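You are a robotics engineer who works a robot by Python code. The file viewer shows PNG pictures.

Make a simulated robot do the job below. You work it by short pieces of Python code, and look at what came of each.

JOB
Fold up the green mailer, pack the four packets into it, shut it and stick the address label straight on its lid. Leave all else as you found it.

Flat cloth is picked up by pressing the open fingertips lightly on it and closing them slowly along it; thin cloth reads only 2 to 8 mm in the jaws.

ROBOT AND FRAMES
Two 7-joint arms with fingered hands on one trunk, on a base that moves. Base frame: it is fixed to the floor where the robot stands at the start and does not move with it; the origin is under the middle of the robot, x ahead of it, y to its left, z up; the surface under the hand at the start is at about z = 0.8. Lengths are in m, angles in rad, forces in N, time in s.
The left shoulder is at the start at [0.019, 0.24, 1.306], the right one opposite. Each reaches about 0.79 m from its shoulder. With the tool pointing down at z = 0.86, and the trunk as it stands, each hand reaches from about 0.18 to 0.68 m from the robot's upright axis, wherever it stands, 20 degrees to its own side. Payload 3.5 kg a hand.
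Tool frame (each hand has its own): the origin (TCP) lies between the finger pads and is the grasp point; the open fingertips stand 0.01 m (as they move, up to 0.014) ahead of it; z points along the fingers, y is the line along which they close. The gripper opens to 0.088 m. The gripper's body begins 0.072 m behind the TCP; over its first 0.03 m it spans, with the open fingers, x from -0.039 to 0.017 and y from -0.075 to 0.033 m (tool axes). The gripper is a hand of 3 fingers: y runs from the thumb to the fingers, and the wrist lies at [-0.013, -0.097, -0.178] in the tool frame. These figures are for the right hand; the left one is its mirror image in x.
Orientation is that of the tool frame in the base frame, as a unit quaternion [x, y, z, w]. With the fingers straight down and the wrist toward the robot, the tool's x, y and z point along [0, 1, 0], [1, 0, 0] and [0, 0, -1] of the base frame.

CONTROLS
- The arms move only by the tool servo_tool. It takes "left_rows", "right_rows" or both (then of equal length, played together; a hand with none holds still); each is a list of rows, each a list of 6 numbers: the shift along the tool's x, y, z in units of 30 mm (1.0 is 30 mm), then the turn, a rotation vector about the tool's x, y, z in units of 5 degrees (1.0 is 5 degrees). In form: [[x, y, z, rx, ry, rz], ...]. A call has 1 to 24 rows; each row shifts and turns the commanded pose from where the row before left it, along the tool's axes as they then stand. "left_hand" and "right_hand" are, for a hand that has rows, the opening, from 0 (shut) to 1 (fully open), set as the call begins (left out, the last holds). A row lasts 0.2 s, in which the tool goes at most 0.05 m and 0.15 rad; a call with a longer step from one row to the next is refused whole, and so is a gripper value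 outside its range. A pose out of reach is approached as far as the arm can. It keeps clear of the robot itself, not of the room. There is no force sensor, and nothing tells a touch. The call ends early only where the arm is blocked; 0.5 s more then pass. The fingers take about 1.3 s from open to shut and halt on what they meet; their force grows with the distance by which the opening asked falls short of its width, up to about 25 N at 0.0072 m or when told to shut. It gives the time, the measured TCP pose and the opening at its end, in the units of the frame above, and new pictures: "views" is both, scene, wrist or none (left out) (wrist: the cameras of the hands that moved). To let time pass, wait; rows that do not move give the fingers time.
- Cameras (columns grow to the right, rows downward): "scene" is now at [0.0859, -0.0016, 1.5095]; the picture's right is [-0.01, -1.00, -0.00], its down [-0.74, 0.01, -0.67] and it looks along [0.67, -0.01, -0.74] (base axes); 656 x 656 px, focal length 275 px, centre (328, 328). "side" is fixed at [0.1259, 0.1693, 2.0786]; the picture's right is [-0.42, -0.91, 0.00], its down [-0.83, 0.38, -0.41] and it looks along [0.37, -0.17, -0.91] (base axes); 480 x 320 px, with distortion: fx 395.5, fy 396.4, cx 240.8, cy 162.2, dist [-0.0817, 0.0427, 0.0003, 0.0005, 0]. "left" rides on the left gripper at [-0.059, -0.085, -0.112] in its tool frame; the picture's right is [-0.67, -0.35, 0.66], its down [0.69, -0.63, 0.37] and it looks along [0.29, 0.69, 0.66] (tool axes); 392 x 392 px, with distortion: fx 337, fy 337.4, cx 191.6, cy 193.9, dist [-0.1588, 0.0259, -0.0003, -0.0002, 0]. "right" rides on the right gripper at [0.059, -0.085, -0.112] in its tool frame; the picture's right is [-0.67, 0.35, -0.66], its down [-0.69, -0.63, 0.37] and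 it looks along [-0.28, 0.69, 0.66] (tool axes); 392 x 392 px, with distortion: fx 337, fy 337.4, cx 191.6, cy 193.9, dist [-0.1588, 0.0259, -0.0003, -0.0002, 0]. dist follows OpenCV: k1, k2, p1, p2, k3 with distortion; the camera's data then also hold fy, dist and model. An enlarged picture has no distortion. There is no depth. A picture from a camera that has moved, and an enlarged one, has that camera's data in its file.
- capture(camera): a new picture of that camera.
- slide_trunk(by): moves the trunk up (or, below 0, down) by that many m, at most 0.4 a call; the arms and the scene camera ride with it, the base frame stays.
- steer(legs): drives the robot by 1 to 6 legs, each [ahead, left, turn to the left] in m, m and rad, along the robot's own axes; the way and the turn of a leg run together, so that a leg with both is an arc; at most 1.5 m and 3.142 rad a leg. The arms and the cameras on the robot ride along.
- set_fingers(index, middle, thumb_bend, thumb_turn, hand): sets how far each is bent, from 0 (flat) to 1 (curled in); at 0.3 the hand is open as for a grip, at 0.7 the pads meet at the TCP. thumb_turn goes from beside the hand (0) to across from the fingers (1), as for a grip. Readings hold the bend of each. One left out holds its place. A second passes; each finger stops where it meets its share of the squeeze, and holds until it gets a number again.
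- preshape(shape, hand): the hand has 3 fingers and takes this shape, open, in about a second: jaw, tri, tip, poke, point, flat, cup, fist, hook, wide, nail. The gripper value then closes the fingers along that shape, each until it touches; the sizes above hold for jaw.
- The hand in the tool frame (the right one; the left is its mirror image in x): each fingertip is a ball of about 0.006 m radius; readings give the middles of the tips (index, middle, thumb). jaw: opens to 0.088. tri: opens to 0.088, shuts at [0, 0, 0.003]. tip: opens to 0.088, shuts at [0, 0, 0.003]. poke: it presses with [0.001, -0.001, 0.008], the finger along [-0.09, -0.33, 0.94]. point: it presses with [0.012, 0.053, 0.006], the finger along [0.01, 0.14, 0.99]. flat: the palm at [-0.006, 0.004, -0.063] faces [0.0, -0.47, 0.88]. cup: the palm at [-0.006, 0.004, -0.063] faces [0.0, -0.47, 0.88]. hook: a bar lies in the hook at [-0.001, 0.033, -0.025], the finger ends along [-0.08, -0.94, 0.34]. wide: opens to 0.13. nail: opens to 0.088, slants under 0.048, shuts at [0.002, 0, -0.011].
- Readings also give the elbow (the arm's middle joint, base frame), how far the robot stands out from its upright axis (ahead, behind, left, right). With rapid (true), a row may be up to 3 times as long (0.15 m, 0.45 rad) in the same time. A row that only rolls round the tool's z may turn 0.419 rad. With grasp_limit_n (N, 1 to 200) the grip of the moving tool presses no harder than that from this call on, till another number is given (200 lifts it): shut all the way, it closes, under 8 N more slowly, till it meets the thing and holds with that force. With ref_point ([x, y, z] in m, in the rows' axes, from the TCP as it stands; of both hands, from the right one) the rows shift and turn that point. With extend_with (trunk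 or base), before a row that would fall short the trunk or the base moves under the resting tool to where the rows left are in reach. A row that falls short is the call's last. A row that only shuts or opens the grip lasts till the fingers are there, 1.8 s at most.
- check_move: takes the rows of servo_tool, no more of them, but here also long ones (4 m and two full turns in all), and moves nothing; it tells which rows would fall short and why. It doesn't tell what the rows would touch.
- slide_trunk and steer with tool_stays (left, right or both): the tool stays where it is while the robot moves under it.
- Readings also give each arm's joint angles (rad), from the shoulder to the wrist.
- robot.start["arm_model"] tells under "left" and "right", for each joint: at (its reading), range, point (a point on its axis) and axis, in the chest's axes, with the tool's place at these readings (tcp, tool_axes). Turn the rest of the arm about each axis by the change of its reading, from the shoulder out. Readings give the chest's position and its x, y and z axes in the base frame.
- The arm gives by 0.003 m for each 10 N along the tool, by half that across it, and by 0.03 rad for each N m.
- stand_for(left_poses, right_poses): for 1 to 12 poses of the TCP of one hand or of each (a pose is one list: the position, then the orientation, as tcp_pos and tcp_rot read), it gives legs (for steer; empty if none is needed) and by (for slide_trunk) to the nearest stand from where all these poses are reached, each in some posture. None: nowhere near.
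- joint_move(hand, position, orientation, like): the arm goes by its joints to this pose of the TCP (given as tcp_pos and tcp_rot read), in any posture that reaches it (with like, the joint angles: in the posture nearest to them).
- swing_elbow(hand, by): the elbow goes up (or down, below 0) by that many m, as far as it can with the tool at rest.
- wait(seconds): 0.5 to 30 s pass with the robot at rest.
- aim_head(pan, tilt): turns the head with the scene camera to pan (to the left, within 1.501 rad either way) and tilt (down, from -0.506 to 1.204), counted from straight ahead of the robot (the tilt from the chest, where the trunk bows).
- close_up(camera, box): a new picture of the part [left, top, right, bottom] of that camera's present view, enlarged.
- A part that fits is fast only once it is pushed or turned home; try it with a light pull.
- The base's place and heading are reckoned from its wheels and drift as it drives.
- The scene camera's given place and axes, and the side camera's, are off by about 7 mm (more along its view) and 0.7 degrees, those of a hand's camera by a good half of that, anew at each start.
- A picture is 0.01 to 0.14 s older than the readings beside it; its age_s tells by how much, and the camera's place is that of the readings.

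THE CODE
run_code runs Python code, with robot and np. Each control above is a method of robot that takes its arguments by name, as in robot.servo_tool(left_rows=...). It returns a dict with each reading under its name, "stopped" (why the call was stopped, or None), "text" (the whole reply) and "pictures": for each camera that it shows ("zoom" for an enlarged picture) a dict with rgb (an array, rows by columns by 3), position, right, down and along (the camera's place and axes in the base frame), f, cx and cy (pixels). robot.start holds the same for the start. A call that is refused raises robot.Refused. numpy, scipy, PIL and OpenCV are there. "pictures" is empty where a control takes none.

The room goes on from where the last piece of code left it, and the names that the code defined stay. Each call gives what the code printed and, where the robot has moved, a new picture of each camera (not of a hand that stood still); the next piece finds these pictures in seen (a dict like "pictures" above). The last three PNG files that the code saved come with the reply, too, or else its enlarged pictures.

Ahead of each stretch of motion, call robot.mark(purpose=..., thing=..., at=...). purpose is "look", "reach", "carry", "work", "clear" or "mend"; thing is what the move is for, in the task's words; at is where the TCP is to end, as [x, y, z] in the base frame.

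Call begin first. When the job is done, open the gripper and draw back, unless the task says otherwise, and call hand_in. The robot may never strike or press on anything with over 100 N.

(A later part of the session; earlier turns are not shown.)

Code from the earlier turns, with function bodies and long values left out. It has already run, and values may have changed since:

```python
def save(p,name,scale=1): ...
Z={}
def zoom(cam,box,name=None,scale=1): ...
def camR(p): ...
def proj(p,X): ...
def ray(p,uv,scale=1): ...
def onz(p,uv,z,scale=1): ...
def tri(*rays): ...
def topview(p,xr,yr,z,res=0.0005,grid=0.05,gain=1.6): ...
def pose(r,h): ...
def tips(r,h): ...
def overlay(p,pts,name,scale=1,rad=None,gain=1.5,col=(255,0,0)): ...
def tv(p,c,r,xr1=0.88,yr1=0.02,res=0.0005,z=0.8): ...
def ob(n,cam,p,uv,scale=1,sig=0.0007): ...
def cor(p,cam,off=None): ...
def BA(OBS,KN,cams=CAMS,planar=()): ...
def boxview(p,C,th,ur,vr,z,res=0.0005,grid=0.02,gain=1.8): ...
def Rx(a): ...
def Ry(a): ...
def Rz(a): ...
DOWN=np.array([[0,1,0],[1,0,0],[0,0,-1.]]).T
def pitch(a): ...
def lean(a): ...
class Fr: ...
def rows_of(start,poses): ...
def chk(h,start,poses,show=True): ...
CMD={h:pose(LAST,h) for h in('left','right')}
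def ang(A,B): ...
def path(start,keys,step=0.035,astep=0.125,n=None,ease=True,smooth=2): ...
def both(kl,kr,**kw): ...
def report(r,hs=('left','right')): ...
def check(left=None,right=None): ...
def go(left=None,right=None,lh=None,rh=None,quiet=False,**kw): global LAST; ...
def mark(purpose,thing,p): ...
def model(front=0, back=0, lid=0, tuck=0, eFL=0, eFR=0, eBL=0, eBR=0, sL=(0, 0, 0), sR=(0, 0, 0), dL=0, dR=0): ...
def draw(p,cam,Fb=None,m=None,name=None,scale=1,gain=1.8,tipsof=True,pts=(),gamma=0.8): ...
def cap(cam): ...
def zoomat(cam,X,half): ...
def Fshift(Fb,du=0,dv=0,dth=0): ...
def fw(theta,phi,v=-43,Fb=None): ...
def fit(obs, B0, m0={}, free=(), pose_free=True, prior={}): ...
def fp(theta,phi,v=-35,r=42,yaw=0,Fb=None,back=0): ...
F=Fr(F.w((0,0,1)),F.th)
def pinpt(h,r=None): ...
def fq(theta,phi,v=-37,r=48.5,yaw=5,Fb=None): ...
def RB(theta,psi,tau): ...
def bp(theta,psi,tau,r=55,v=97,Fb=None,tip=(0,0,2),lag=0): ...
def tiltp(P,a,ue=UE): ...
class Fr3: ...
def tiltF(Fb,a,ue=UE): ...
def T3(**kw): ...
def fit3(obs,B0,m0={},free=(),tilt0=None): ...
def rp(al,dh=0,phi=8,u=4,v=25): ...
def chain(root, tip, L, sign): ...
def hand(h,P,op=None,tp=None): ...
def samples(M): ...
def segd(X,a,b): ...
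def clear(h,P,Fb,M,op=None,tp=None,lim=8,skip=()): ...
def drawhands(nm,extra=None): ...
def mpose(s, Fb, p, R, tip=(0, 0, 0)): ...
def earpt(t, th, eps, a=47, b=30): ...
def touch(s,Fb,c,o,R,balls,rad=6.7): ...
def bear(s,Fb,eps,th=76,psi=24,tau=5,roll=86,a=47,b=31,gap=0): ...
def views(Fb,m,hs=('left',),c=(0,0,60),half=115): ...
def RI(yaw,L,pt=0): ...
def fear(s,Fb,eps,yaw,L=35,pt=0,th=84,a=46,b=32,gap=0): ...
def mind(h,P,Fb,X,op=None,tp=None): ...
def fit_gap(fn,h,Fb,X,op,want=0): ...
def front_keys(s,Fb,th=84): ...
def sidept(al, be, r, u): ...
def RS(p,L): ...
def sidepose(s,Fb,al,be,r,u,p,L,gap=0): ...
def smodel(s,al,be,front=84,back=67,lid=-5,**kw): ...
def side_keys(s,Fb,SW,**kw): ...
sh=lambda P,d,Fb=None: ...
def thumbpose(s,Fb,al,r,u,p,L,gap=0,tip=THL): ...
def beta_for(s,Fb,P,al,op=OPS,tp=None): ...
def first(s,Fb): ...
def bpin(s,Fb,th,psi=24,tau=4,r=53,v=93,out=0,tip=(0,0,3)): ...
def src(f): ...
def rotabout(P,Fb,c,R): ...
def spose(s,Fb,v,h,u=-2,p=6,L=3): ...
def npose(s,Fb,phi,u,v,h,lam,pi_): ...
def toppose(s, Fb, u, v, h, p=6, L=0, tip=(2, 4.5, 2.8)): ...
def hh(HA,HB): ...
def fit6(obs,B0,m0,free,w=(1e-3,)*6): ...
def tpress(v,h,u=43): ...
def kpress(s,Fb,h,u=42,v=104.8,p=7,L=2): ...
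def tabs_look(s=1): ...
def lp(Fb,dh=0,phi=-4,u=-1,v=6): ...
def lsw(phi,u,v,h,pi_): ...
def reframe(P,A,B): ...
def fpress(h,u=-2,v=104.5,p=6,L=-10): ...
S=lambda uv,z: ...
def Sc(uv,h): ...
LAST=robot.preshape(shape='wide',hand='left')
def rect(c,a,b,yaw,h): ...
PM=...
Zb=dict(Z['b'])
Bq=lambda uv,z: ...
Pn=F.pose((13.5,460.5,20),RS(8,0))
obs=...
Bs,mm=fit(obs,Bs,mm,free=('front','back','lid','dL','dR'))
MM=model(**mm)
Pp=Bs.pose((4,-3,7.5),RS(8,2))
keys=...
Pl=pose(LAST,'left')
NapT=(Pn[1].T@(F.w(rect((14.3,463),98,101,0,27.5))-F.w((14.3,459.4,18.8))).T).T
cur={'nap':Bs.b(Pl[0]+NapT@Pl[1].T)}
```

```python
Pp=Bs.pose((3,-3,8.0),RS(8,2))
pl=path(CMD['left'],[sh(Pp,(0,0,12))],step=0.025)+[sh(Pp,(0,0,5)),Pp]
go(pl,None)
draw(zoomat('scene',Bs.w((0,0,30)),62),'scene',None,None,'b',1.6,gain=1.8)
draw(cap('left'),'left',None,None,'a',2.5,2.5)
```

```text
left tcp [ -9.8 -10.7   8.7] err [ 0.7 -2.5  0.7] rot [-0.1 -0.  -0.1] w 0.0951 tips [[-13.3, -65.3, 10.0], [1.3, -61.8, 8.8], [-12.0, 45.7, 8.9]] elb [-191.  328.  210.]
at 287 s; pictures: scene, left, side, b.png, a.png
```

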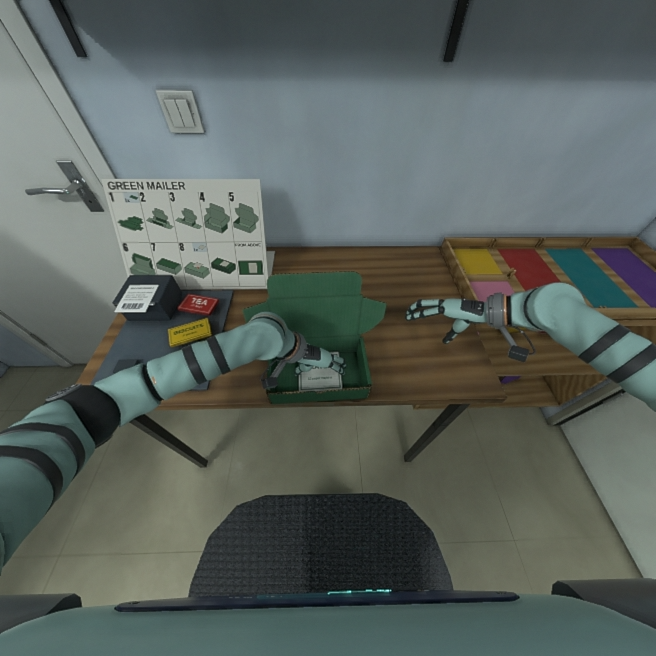

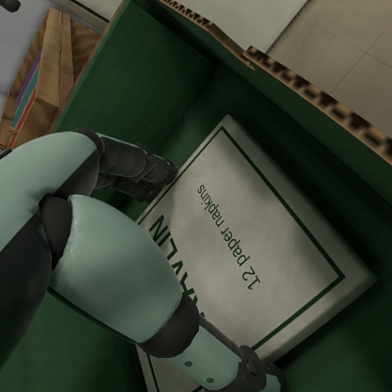

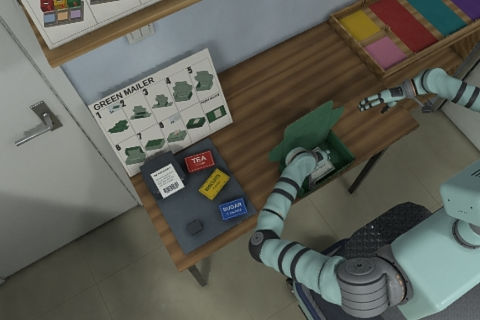

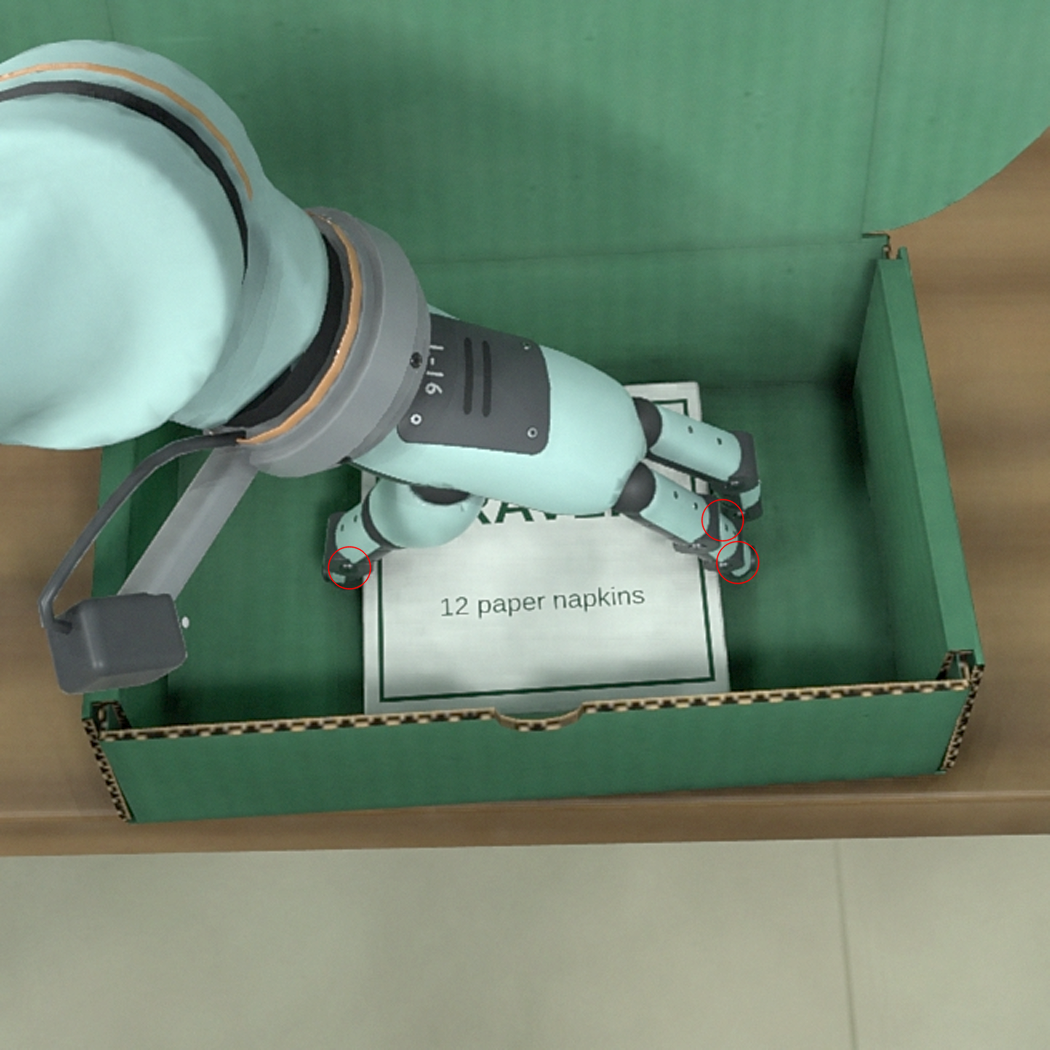

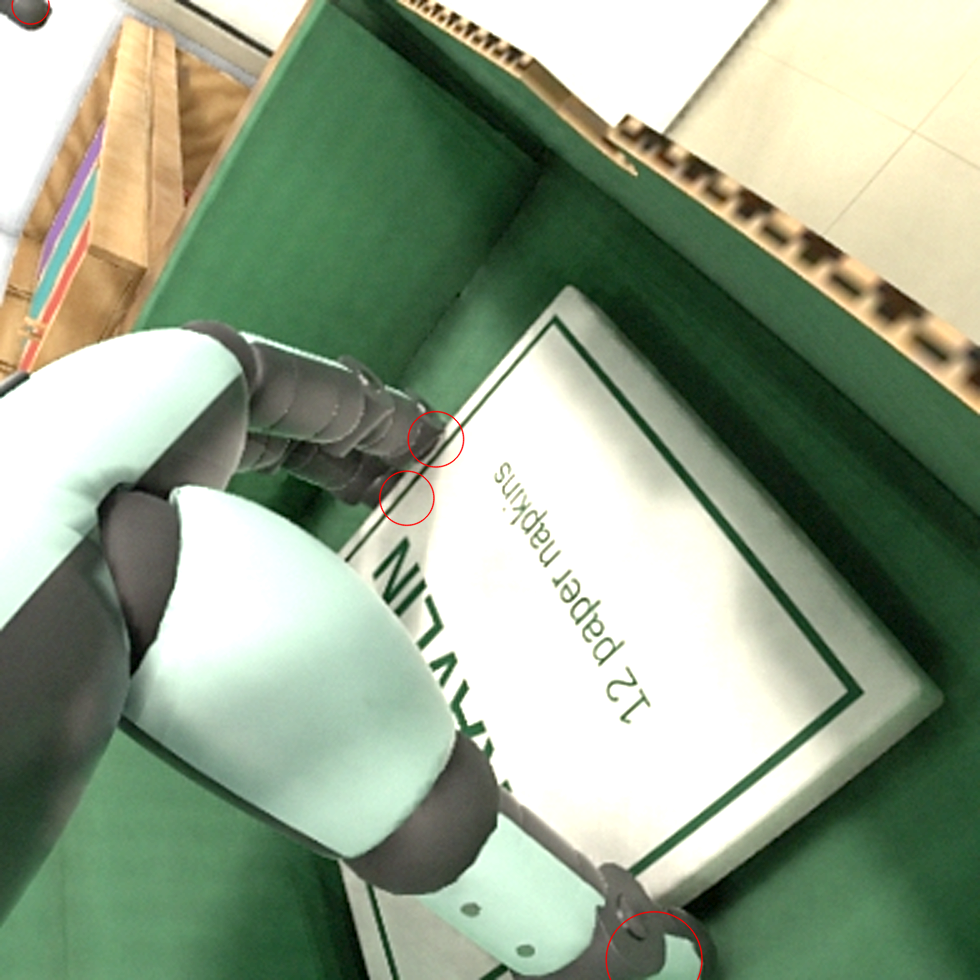

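```python
PK={}
for n,uvs in (('tea',[(739,190),(986,231),(913,344),(658,300)]),('bis',[(574,499),(890,403),(916,517),(589,614)]),('sug',[(578,726),(837,774),(750,928),(481,877)])):
    c=np.array([F.b(onz(cor(Zb,'scene'),uv,0.8275,Zb['scale']))[:2] for uv in uvs])
    d=(c[0]-c[1])+(c[3]-c[2]); yaw=np.degrees(np.arctan2(d[1],d[0]))-90
    PK[n]=(c.mean(0),yaw); print(n,np.round(c.mean(0),1),round(yaw,1),np.round(np.linalg.norm(c-np.roll(c,-1,0),axis=1),1))
    PM[n]=np.c_[c,np.full(4,27.5)]
def gpk(n,h=25): c,y=PK[n]; return F.pose((c[0],c[1],h),Rz(y)@DOWN,(1,0,0))
Up=Bs.pose((0,0,100),RS(8,0))
check([Up,sh(gpk('tea'),(0,0,40)),gpk('tea'),sh(gpk('bis'),(0,0,40)),gpk('bis'),gpk('sug'),Bs.pose((0,0,100),DOWN),Bs.pose((0,0,22),DOWN)],None)
for h in (22,33,44,70,100): print(h,clear('left',Bs.pose((2,0,h),DOWN),Bs,MM,op=0.75,lim=12))
keys=[Bs.pose((-5,60,112),Rz(15)@RS(8,0)),Bs.pose((10,230,110),Rz(55)@RS(4,0)),sh(gpk('tea'),(-25,-8,55)),sh(gpk('tea'),(0,0,28))]
pl=path(Up,keys,step=0.04)
for P in pl: print(np.round(F.b(P[0])),clear('left',P,Bs,MM,op=0.85,lim=15))
```

```text
tea [208.7 333. ] -13.3 [88.4 50.7 88.1 50.7]
bis [109.9 330.8] 22.2 [92.3 48.4 92.  46. ]
sug [  1.  322.6] -12.6 [77.9 48.1 77.5 48.4]
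CHECK: every row is in reach
22 [(9, 'mid0', 'back'), (9, 'mid1', 'back'), (10, 'mid2', 'back'), (11, 'mid0', 'lid'), (11, 'mid2', 'base'), (12, 'idx1', 'back'), (12, 'idx2', 'base'), (12, 'mid1', 'lid'), (12, 'th2', 'base')]
33 [(10, 'mid0', 'back'), (10, 'mid0', 'lid'), (10, 'mid1', 'back'), (10, 'mid1', 'lid'), (11, 'mid2', 'back')]
44 [(11, 'mid0', 'lid'), (11, 'mid1', 'lid'), (12, 'mid1', 'back')]
70 []
100 []
[-15.   8. 103.] []
[-19.  35. 108.] []
[-21.  63. 112.] []
[-19.  91. 112.] []
[-18. 120. 111.] []
[-17. 149. 111.] []
[-15. 178. 111.] []
[-14. 207. 110.] []
[ -1. 231. 108.] []
[ 32. 248. 103.] []
[ 66. 265.  98.] []
[ 99. 282.  93.] []
[133. 299.  88.] []
[167. 315.  83.] []
[196. 328.  67.] []
[208. 332.  53.] []
at 290 s; pictures: scene, side
```

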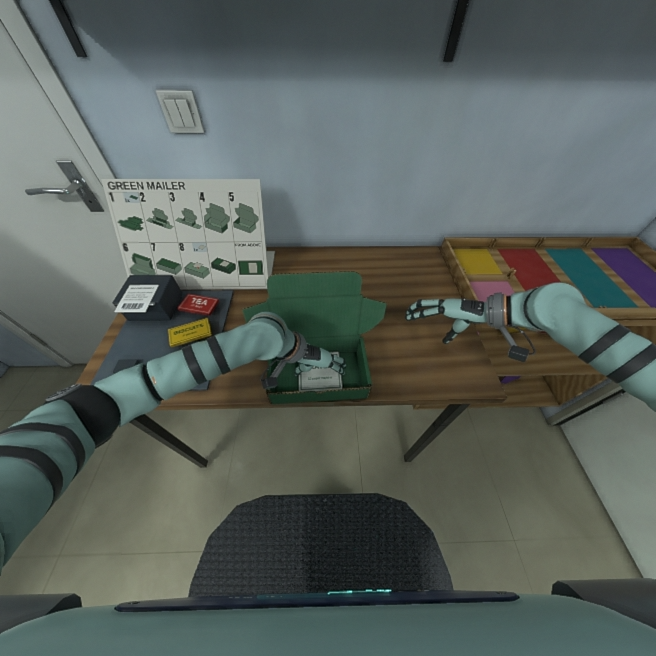

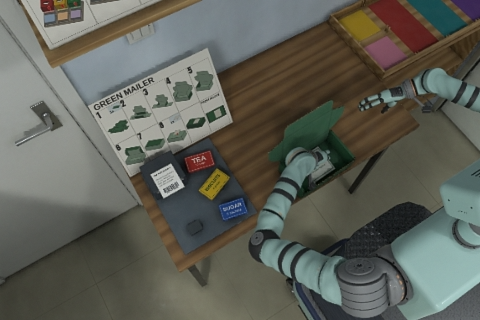

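```python
Up=Bs.pose((0,0,92),RS(8,0))
mark('clear','napkin packet',Up)
go([Pp],None,lh=0.88,quiet=True)
go(path(CMD['left'],[Up],step=0.035),None,quiet=True)
mark('reach','tea packet',gpk('tea'))
keys=[Bs.pose((-5,60,110),Rz(15)@RS(8,0)),Bs.pose((12,225,105),Rz(52)@RS(4,0)),sh(gpk('tea'),(-25,-8,50)),sh(gpk('tea'),(0,0,24))]
go(path(CMD['left'],keys,step=0.042,astep=0.14),None,lh=0.6)
draw(cap('left'),'left',F,PM,'a',2.5,1.8)
draw(zoomat('scene',F.w((200,333,40)),30),'scene',F,PM,'b',1.6,gain=1.6)
draw(zoomat('scene',Bs.w((0,0,30)),62),'scene',Bs,{'n':rect((3,0),98,101,0,14)},'c',1.6,gain=1.8)
```

```text
left tcp [207.3 329.2  49.5] err [-1.2 -2.8  0.5] rot [-0.2 -0.1  0.1] w 0.0798 tips [[250.1, 313.2, 45.8], [253.7, 327.4, 46.4], [162.2, 340.0, 46.1]] elb [-170.  373.  282.]
at 303 s; pictures: scene, left, side, a.png, b.png, c.png
```

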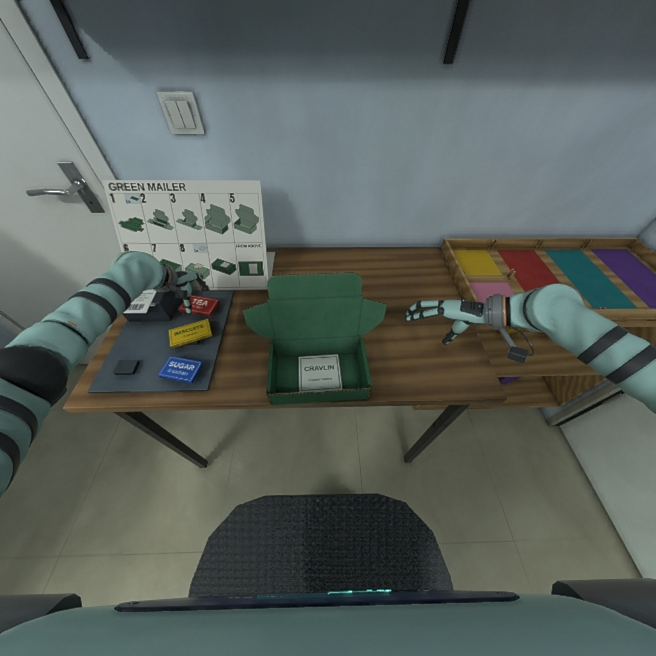

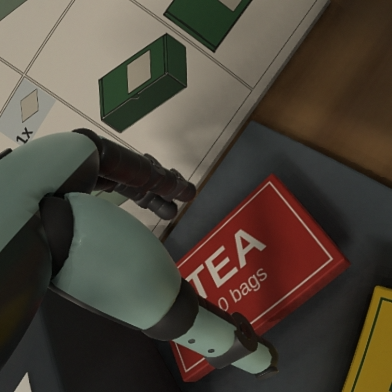

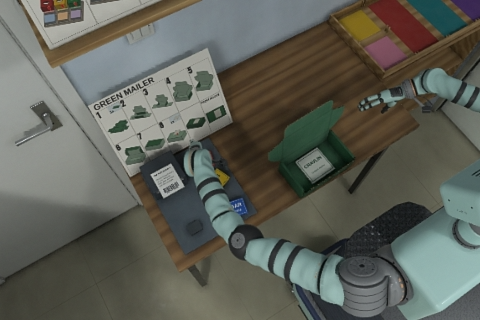

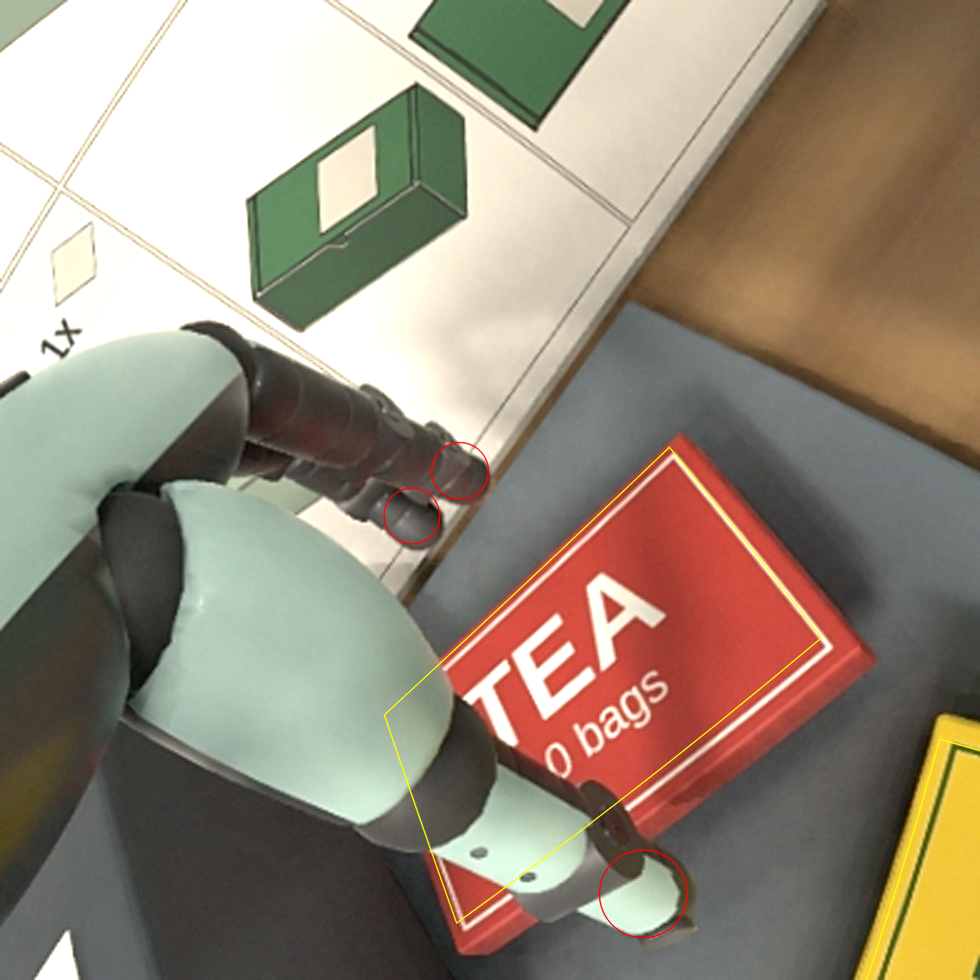

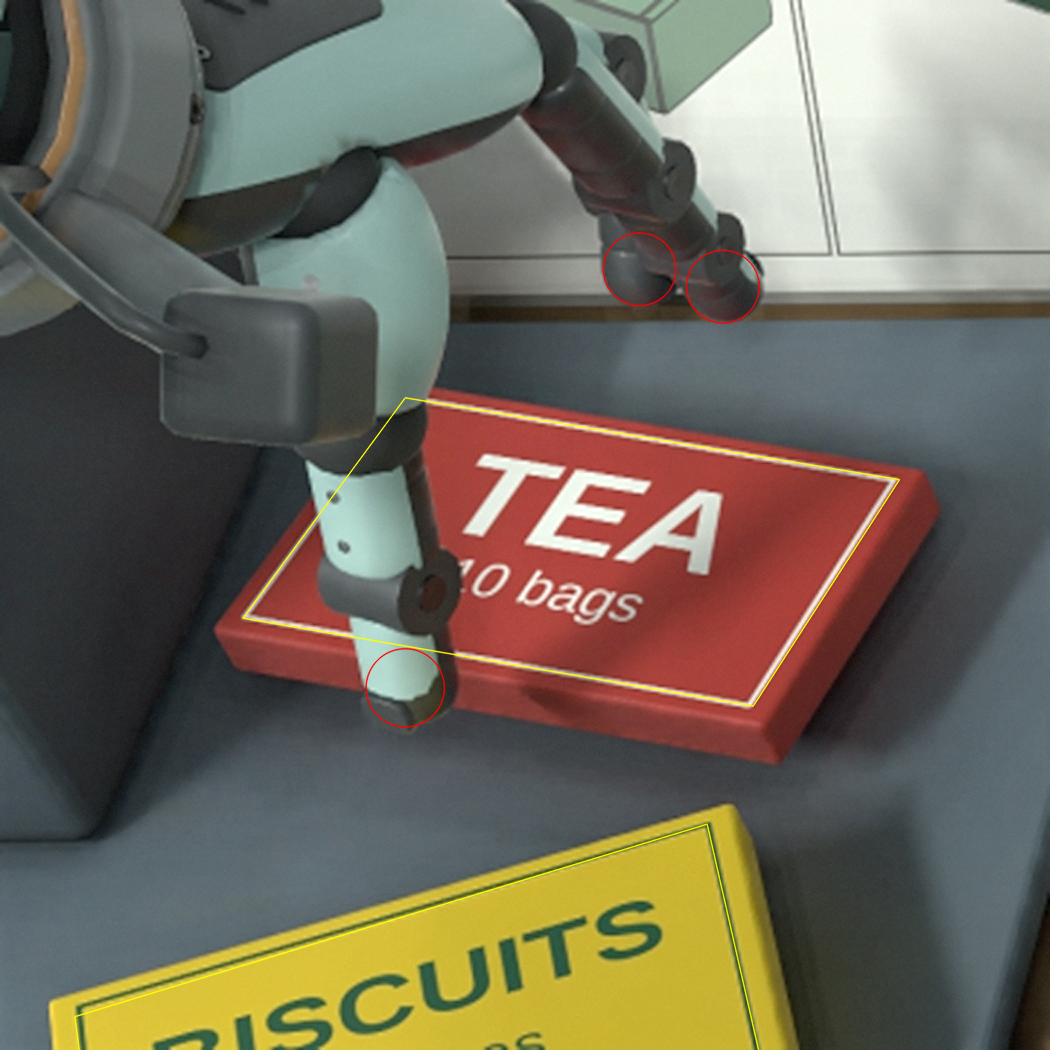

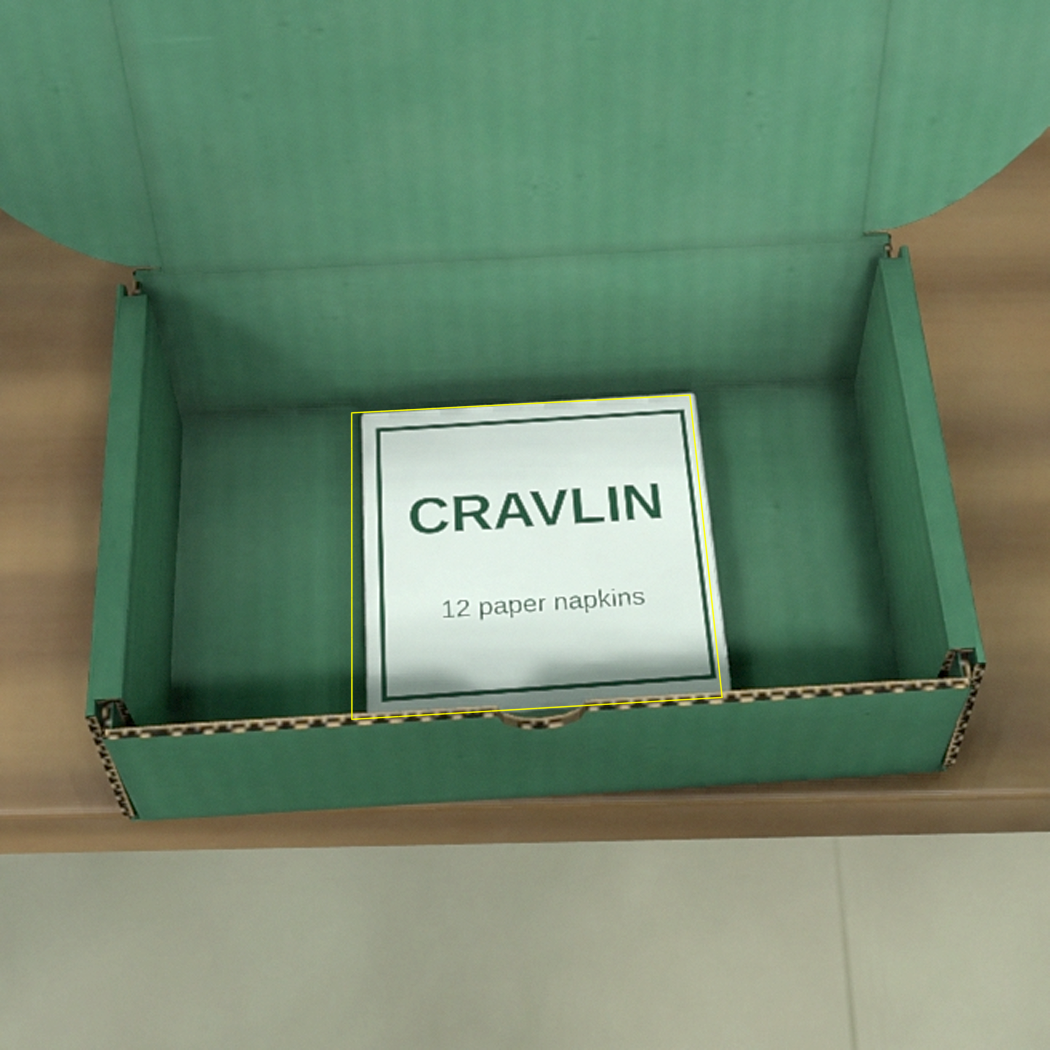

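```python
G=sh(gpk('tea',26),(0,1,0))
go(path(CMD['left'],[G],step=0.012),None,quiet=True)
go([G],None,lh=0.0,grasp_limit_n=8)
draw(cap('left'),'left',F,PM,'a',2.5,1.8)
draw(zoomat('scene',F.w((200,333,40)),30),'scene',F,PM,'b',1.6,gain=1.6)
```

```text
left tcp [210.3 330.5  25.4] err [ 1.8 -2.5 -0.6] rot [-0.2  0.   0.1] w 0.0541 tips [[240.0, 318.6, 22.6], [243.7, 332.9, 22.5], [175.9, 339.0, 23.6]] elb [-163.  357.  278.]
at 310 s; pictures: scene, left, side, a.png, b.png
```

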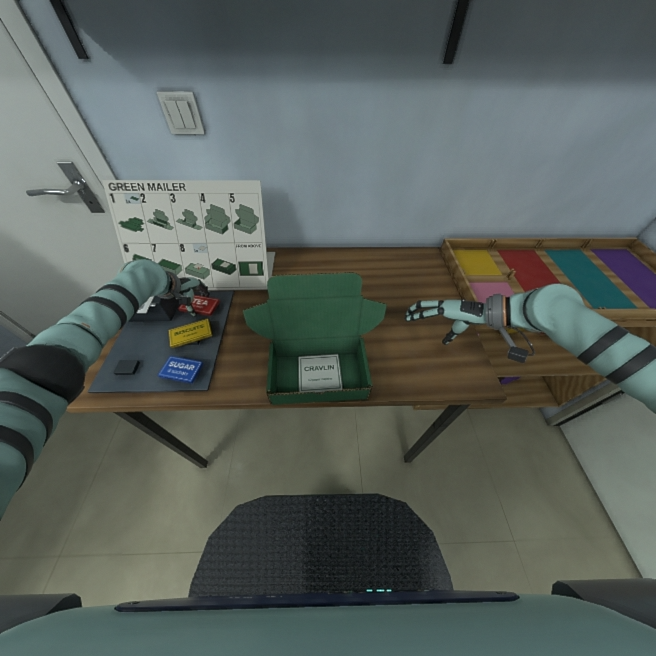

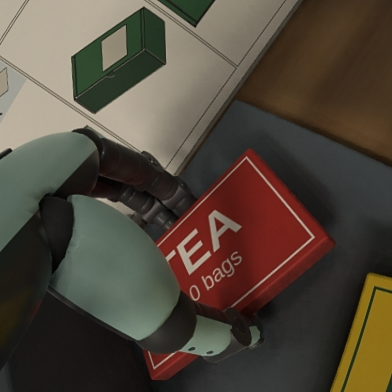

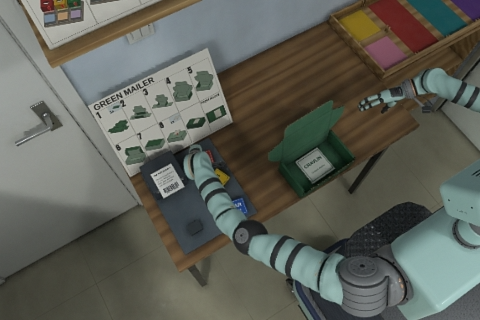

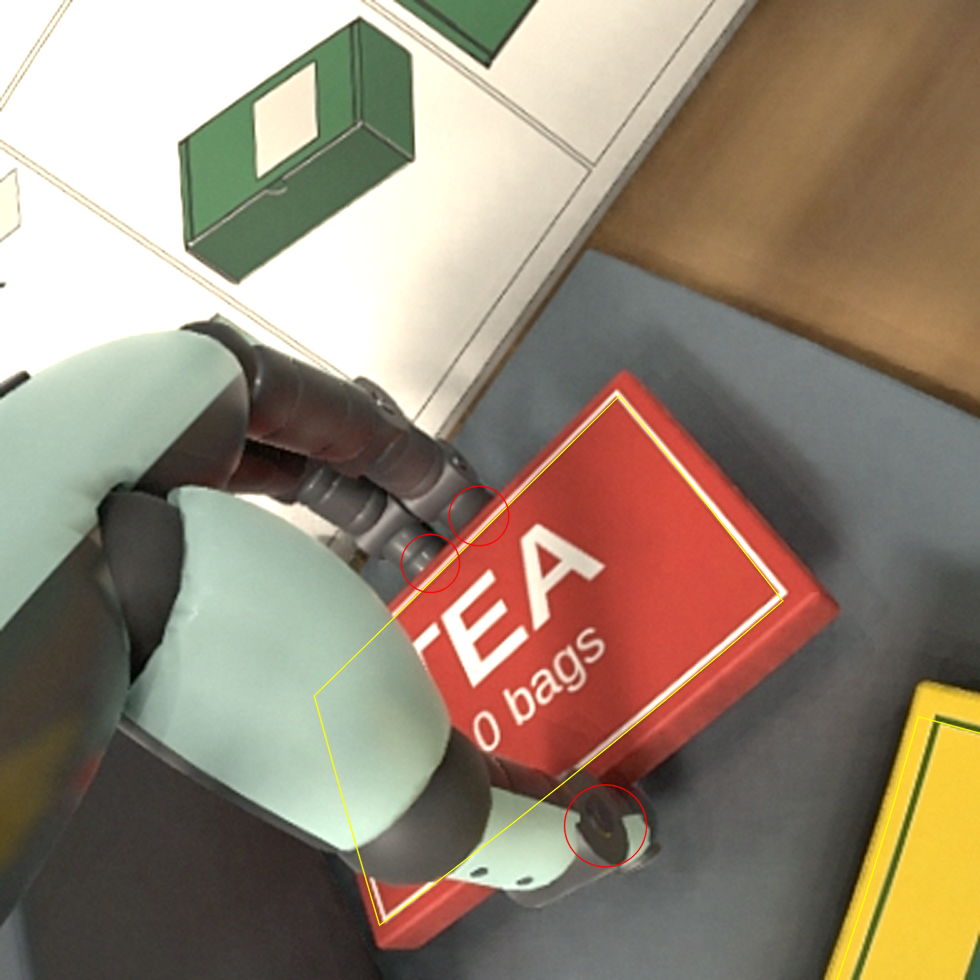

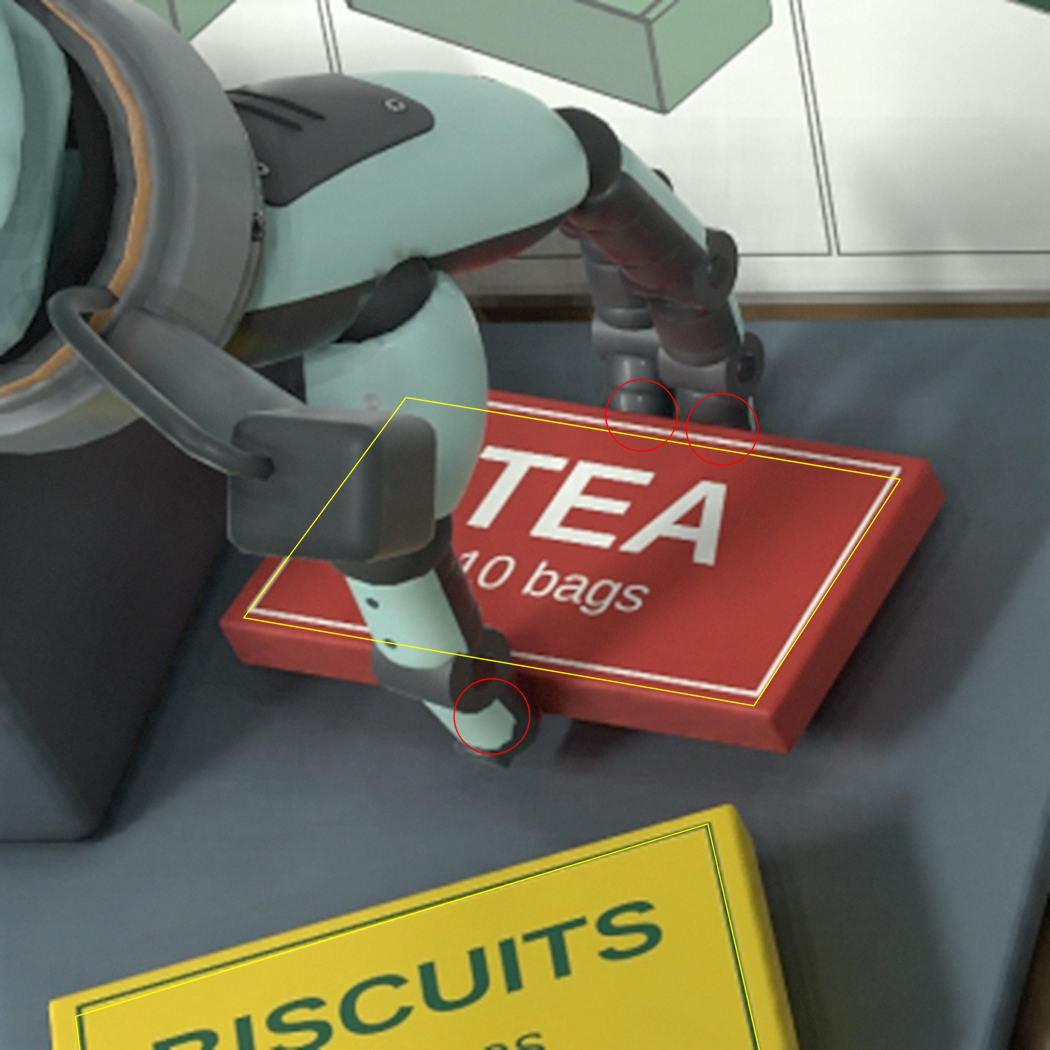

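```python
def carry_in(G,Pp,vias):
    keys=[sh(G,(0,0,22))]+vias+[Bs.pose((-2,170,98),DOWN),Bs.pose((-1,20,97),DOWN),sh(Pp,(0,0,48)),sh(Pp,(0,0,12))]
    pl=path(CMD['left'],keys,step=0.036)+[sh(Pp,(0,0,5)),Pp]
    bad=[(np.round(Bs.b(P[0])),c) for P in pl for c in [clear('left',P,Bs,MM,op=0.62,lim=6)] if c]
    return pl,bad
Pp=Bs.pose((1,-2,24.3),DOWN)
pl,bad=carry_in(G,Pp,[F.pose((150,315,75),Rz(-9)@DOWN),F.pose((20,250,95),Rz(-2)@DOWN)])
print(len(pl),bad)
if not bad:
    mark('carry','tea packet into the mailer',Pp); go(pl,None)
    draw(zoomat('scene',Bs.w((0,0,30)),62),'scene',None,None,'b',1.6,gain=1.8)
    draw(cap('left'),'left',None,None,'a',2.5,2.5)
```

```text
19 []
left tcp [-13.2  -7.9  25.1] err [-0.6 -0.6  0.8] rot [ 0.1  0.1 -0.2] w 0.0539 tips [[18.3, -12.5, 20.4], [18.4, 3.4, 22.2], [-48.8, -9.7, 21.4]] elb [-198.  275.  191.]
at 319 s; pictures: scene, left, side, b.png, a.png
```

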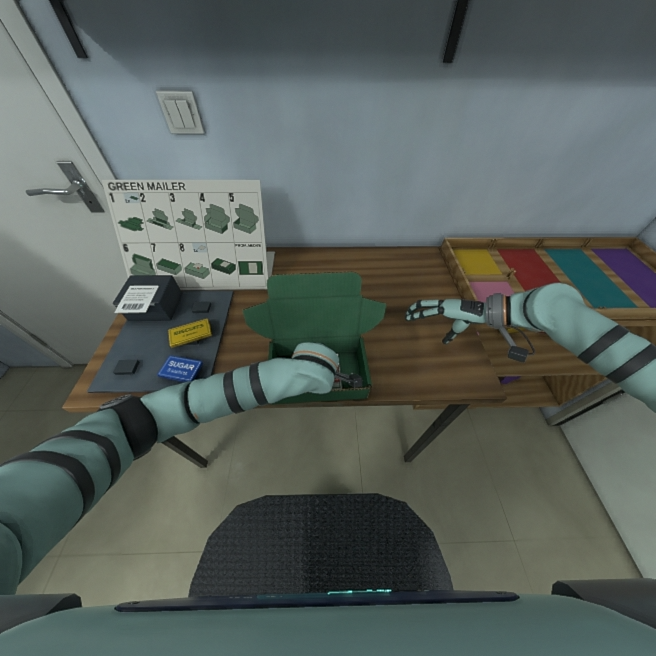

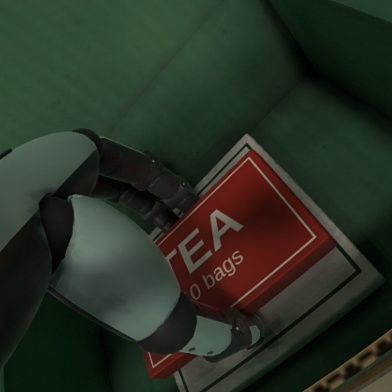

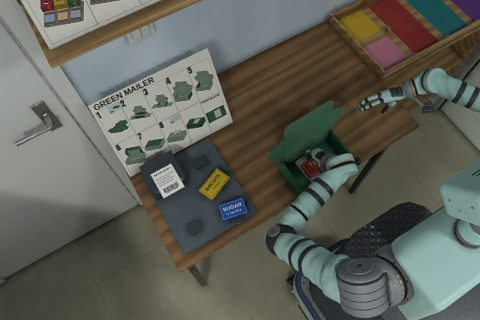

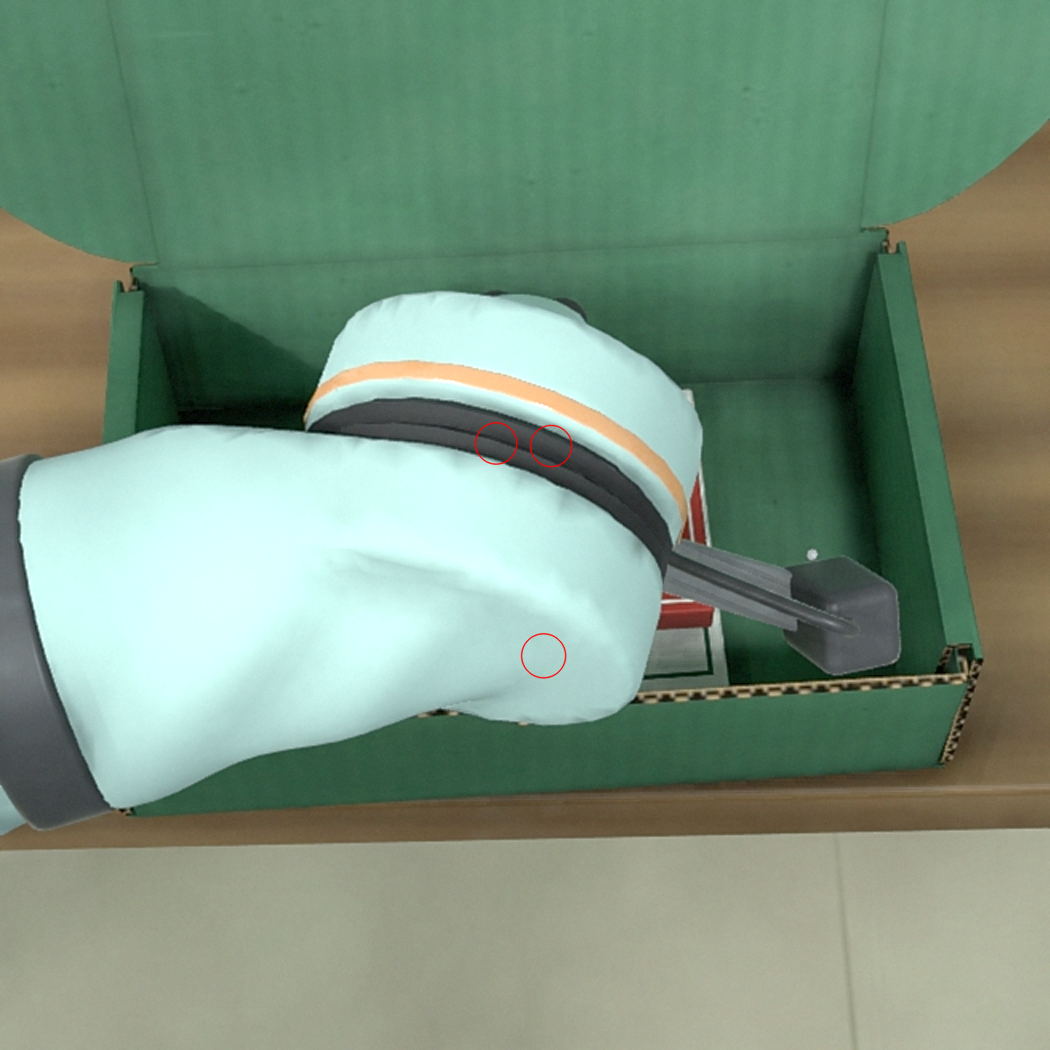

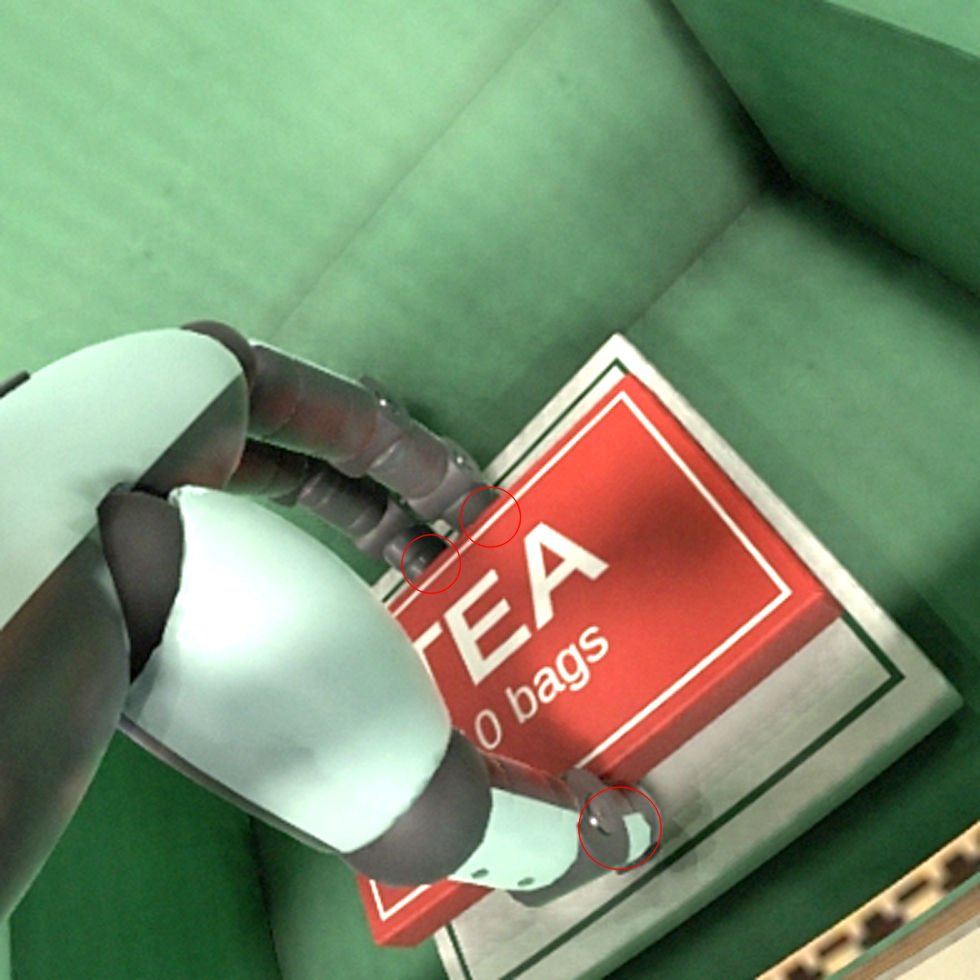

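```python
G=sh(gpk('bis',26),(-0.5,1,0))
keys=[sh(Pp,(0,0,55)),Bs.pose((-3,30,98),DOWN),Bs.pose((-3,170,96),DOWN),F.pose((30,260,85),Rz(10)@DOWN),sh(G,(-10,-8,42)),sh(G,(0,0,22))]
pl=path(CMD['left'],keys,step=0.04)
bad=[(np.round(Bs.b(P[0])),c) for P in pl for c in [clear('left',P,Bs,MM,op=0.82,lim=5)] if c]; print(bad)
mark('clear','tea packet',keys[1])
go([Pp],None,lh=0.55,quiet=True)
mark('reach','biscuit packet',G)
go(pl+[sh(G,(0,0,12)),sh(G,(0,0,4)),G],None)
draw(cap('left'),'left',F,PM,'a',2.5,1.8)
draw(zoomat('scene',F.w((110,333,40)),30),'scene',F,PM,'b',1.6,gain=1.6)
draw(zoomat('scene',Bs.w((0,0,30)),62),'scene',Bs,{'n':rect((2,-2),57,95,0,25.5)},'c',1.6,gain=1.8)
```

```text
[]
left tcp [109.8 331.8  25.9] err [-0.   1.  -0.1] rot [-0.2 -0.  -0.2] w 0.0729 tips [[149.1, 342.3, 21.7], [145.3, 356.0, 22.0], [69.7, 316.2, 22.7]] elb [-243.  430.  246.]
at 330 s; pictures: scene, left, side, a.png, b.png, c.png
```

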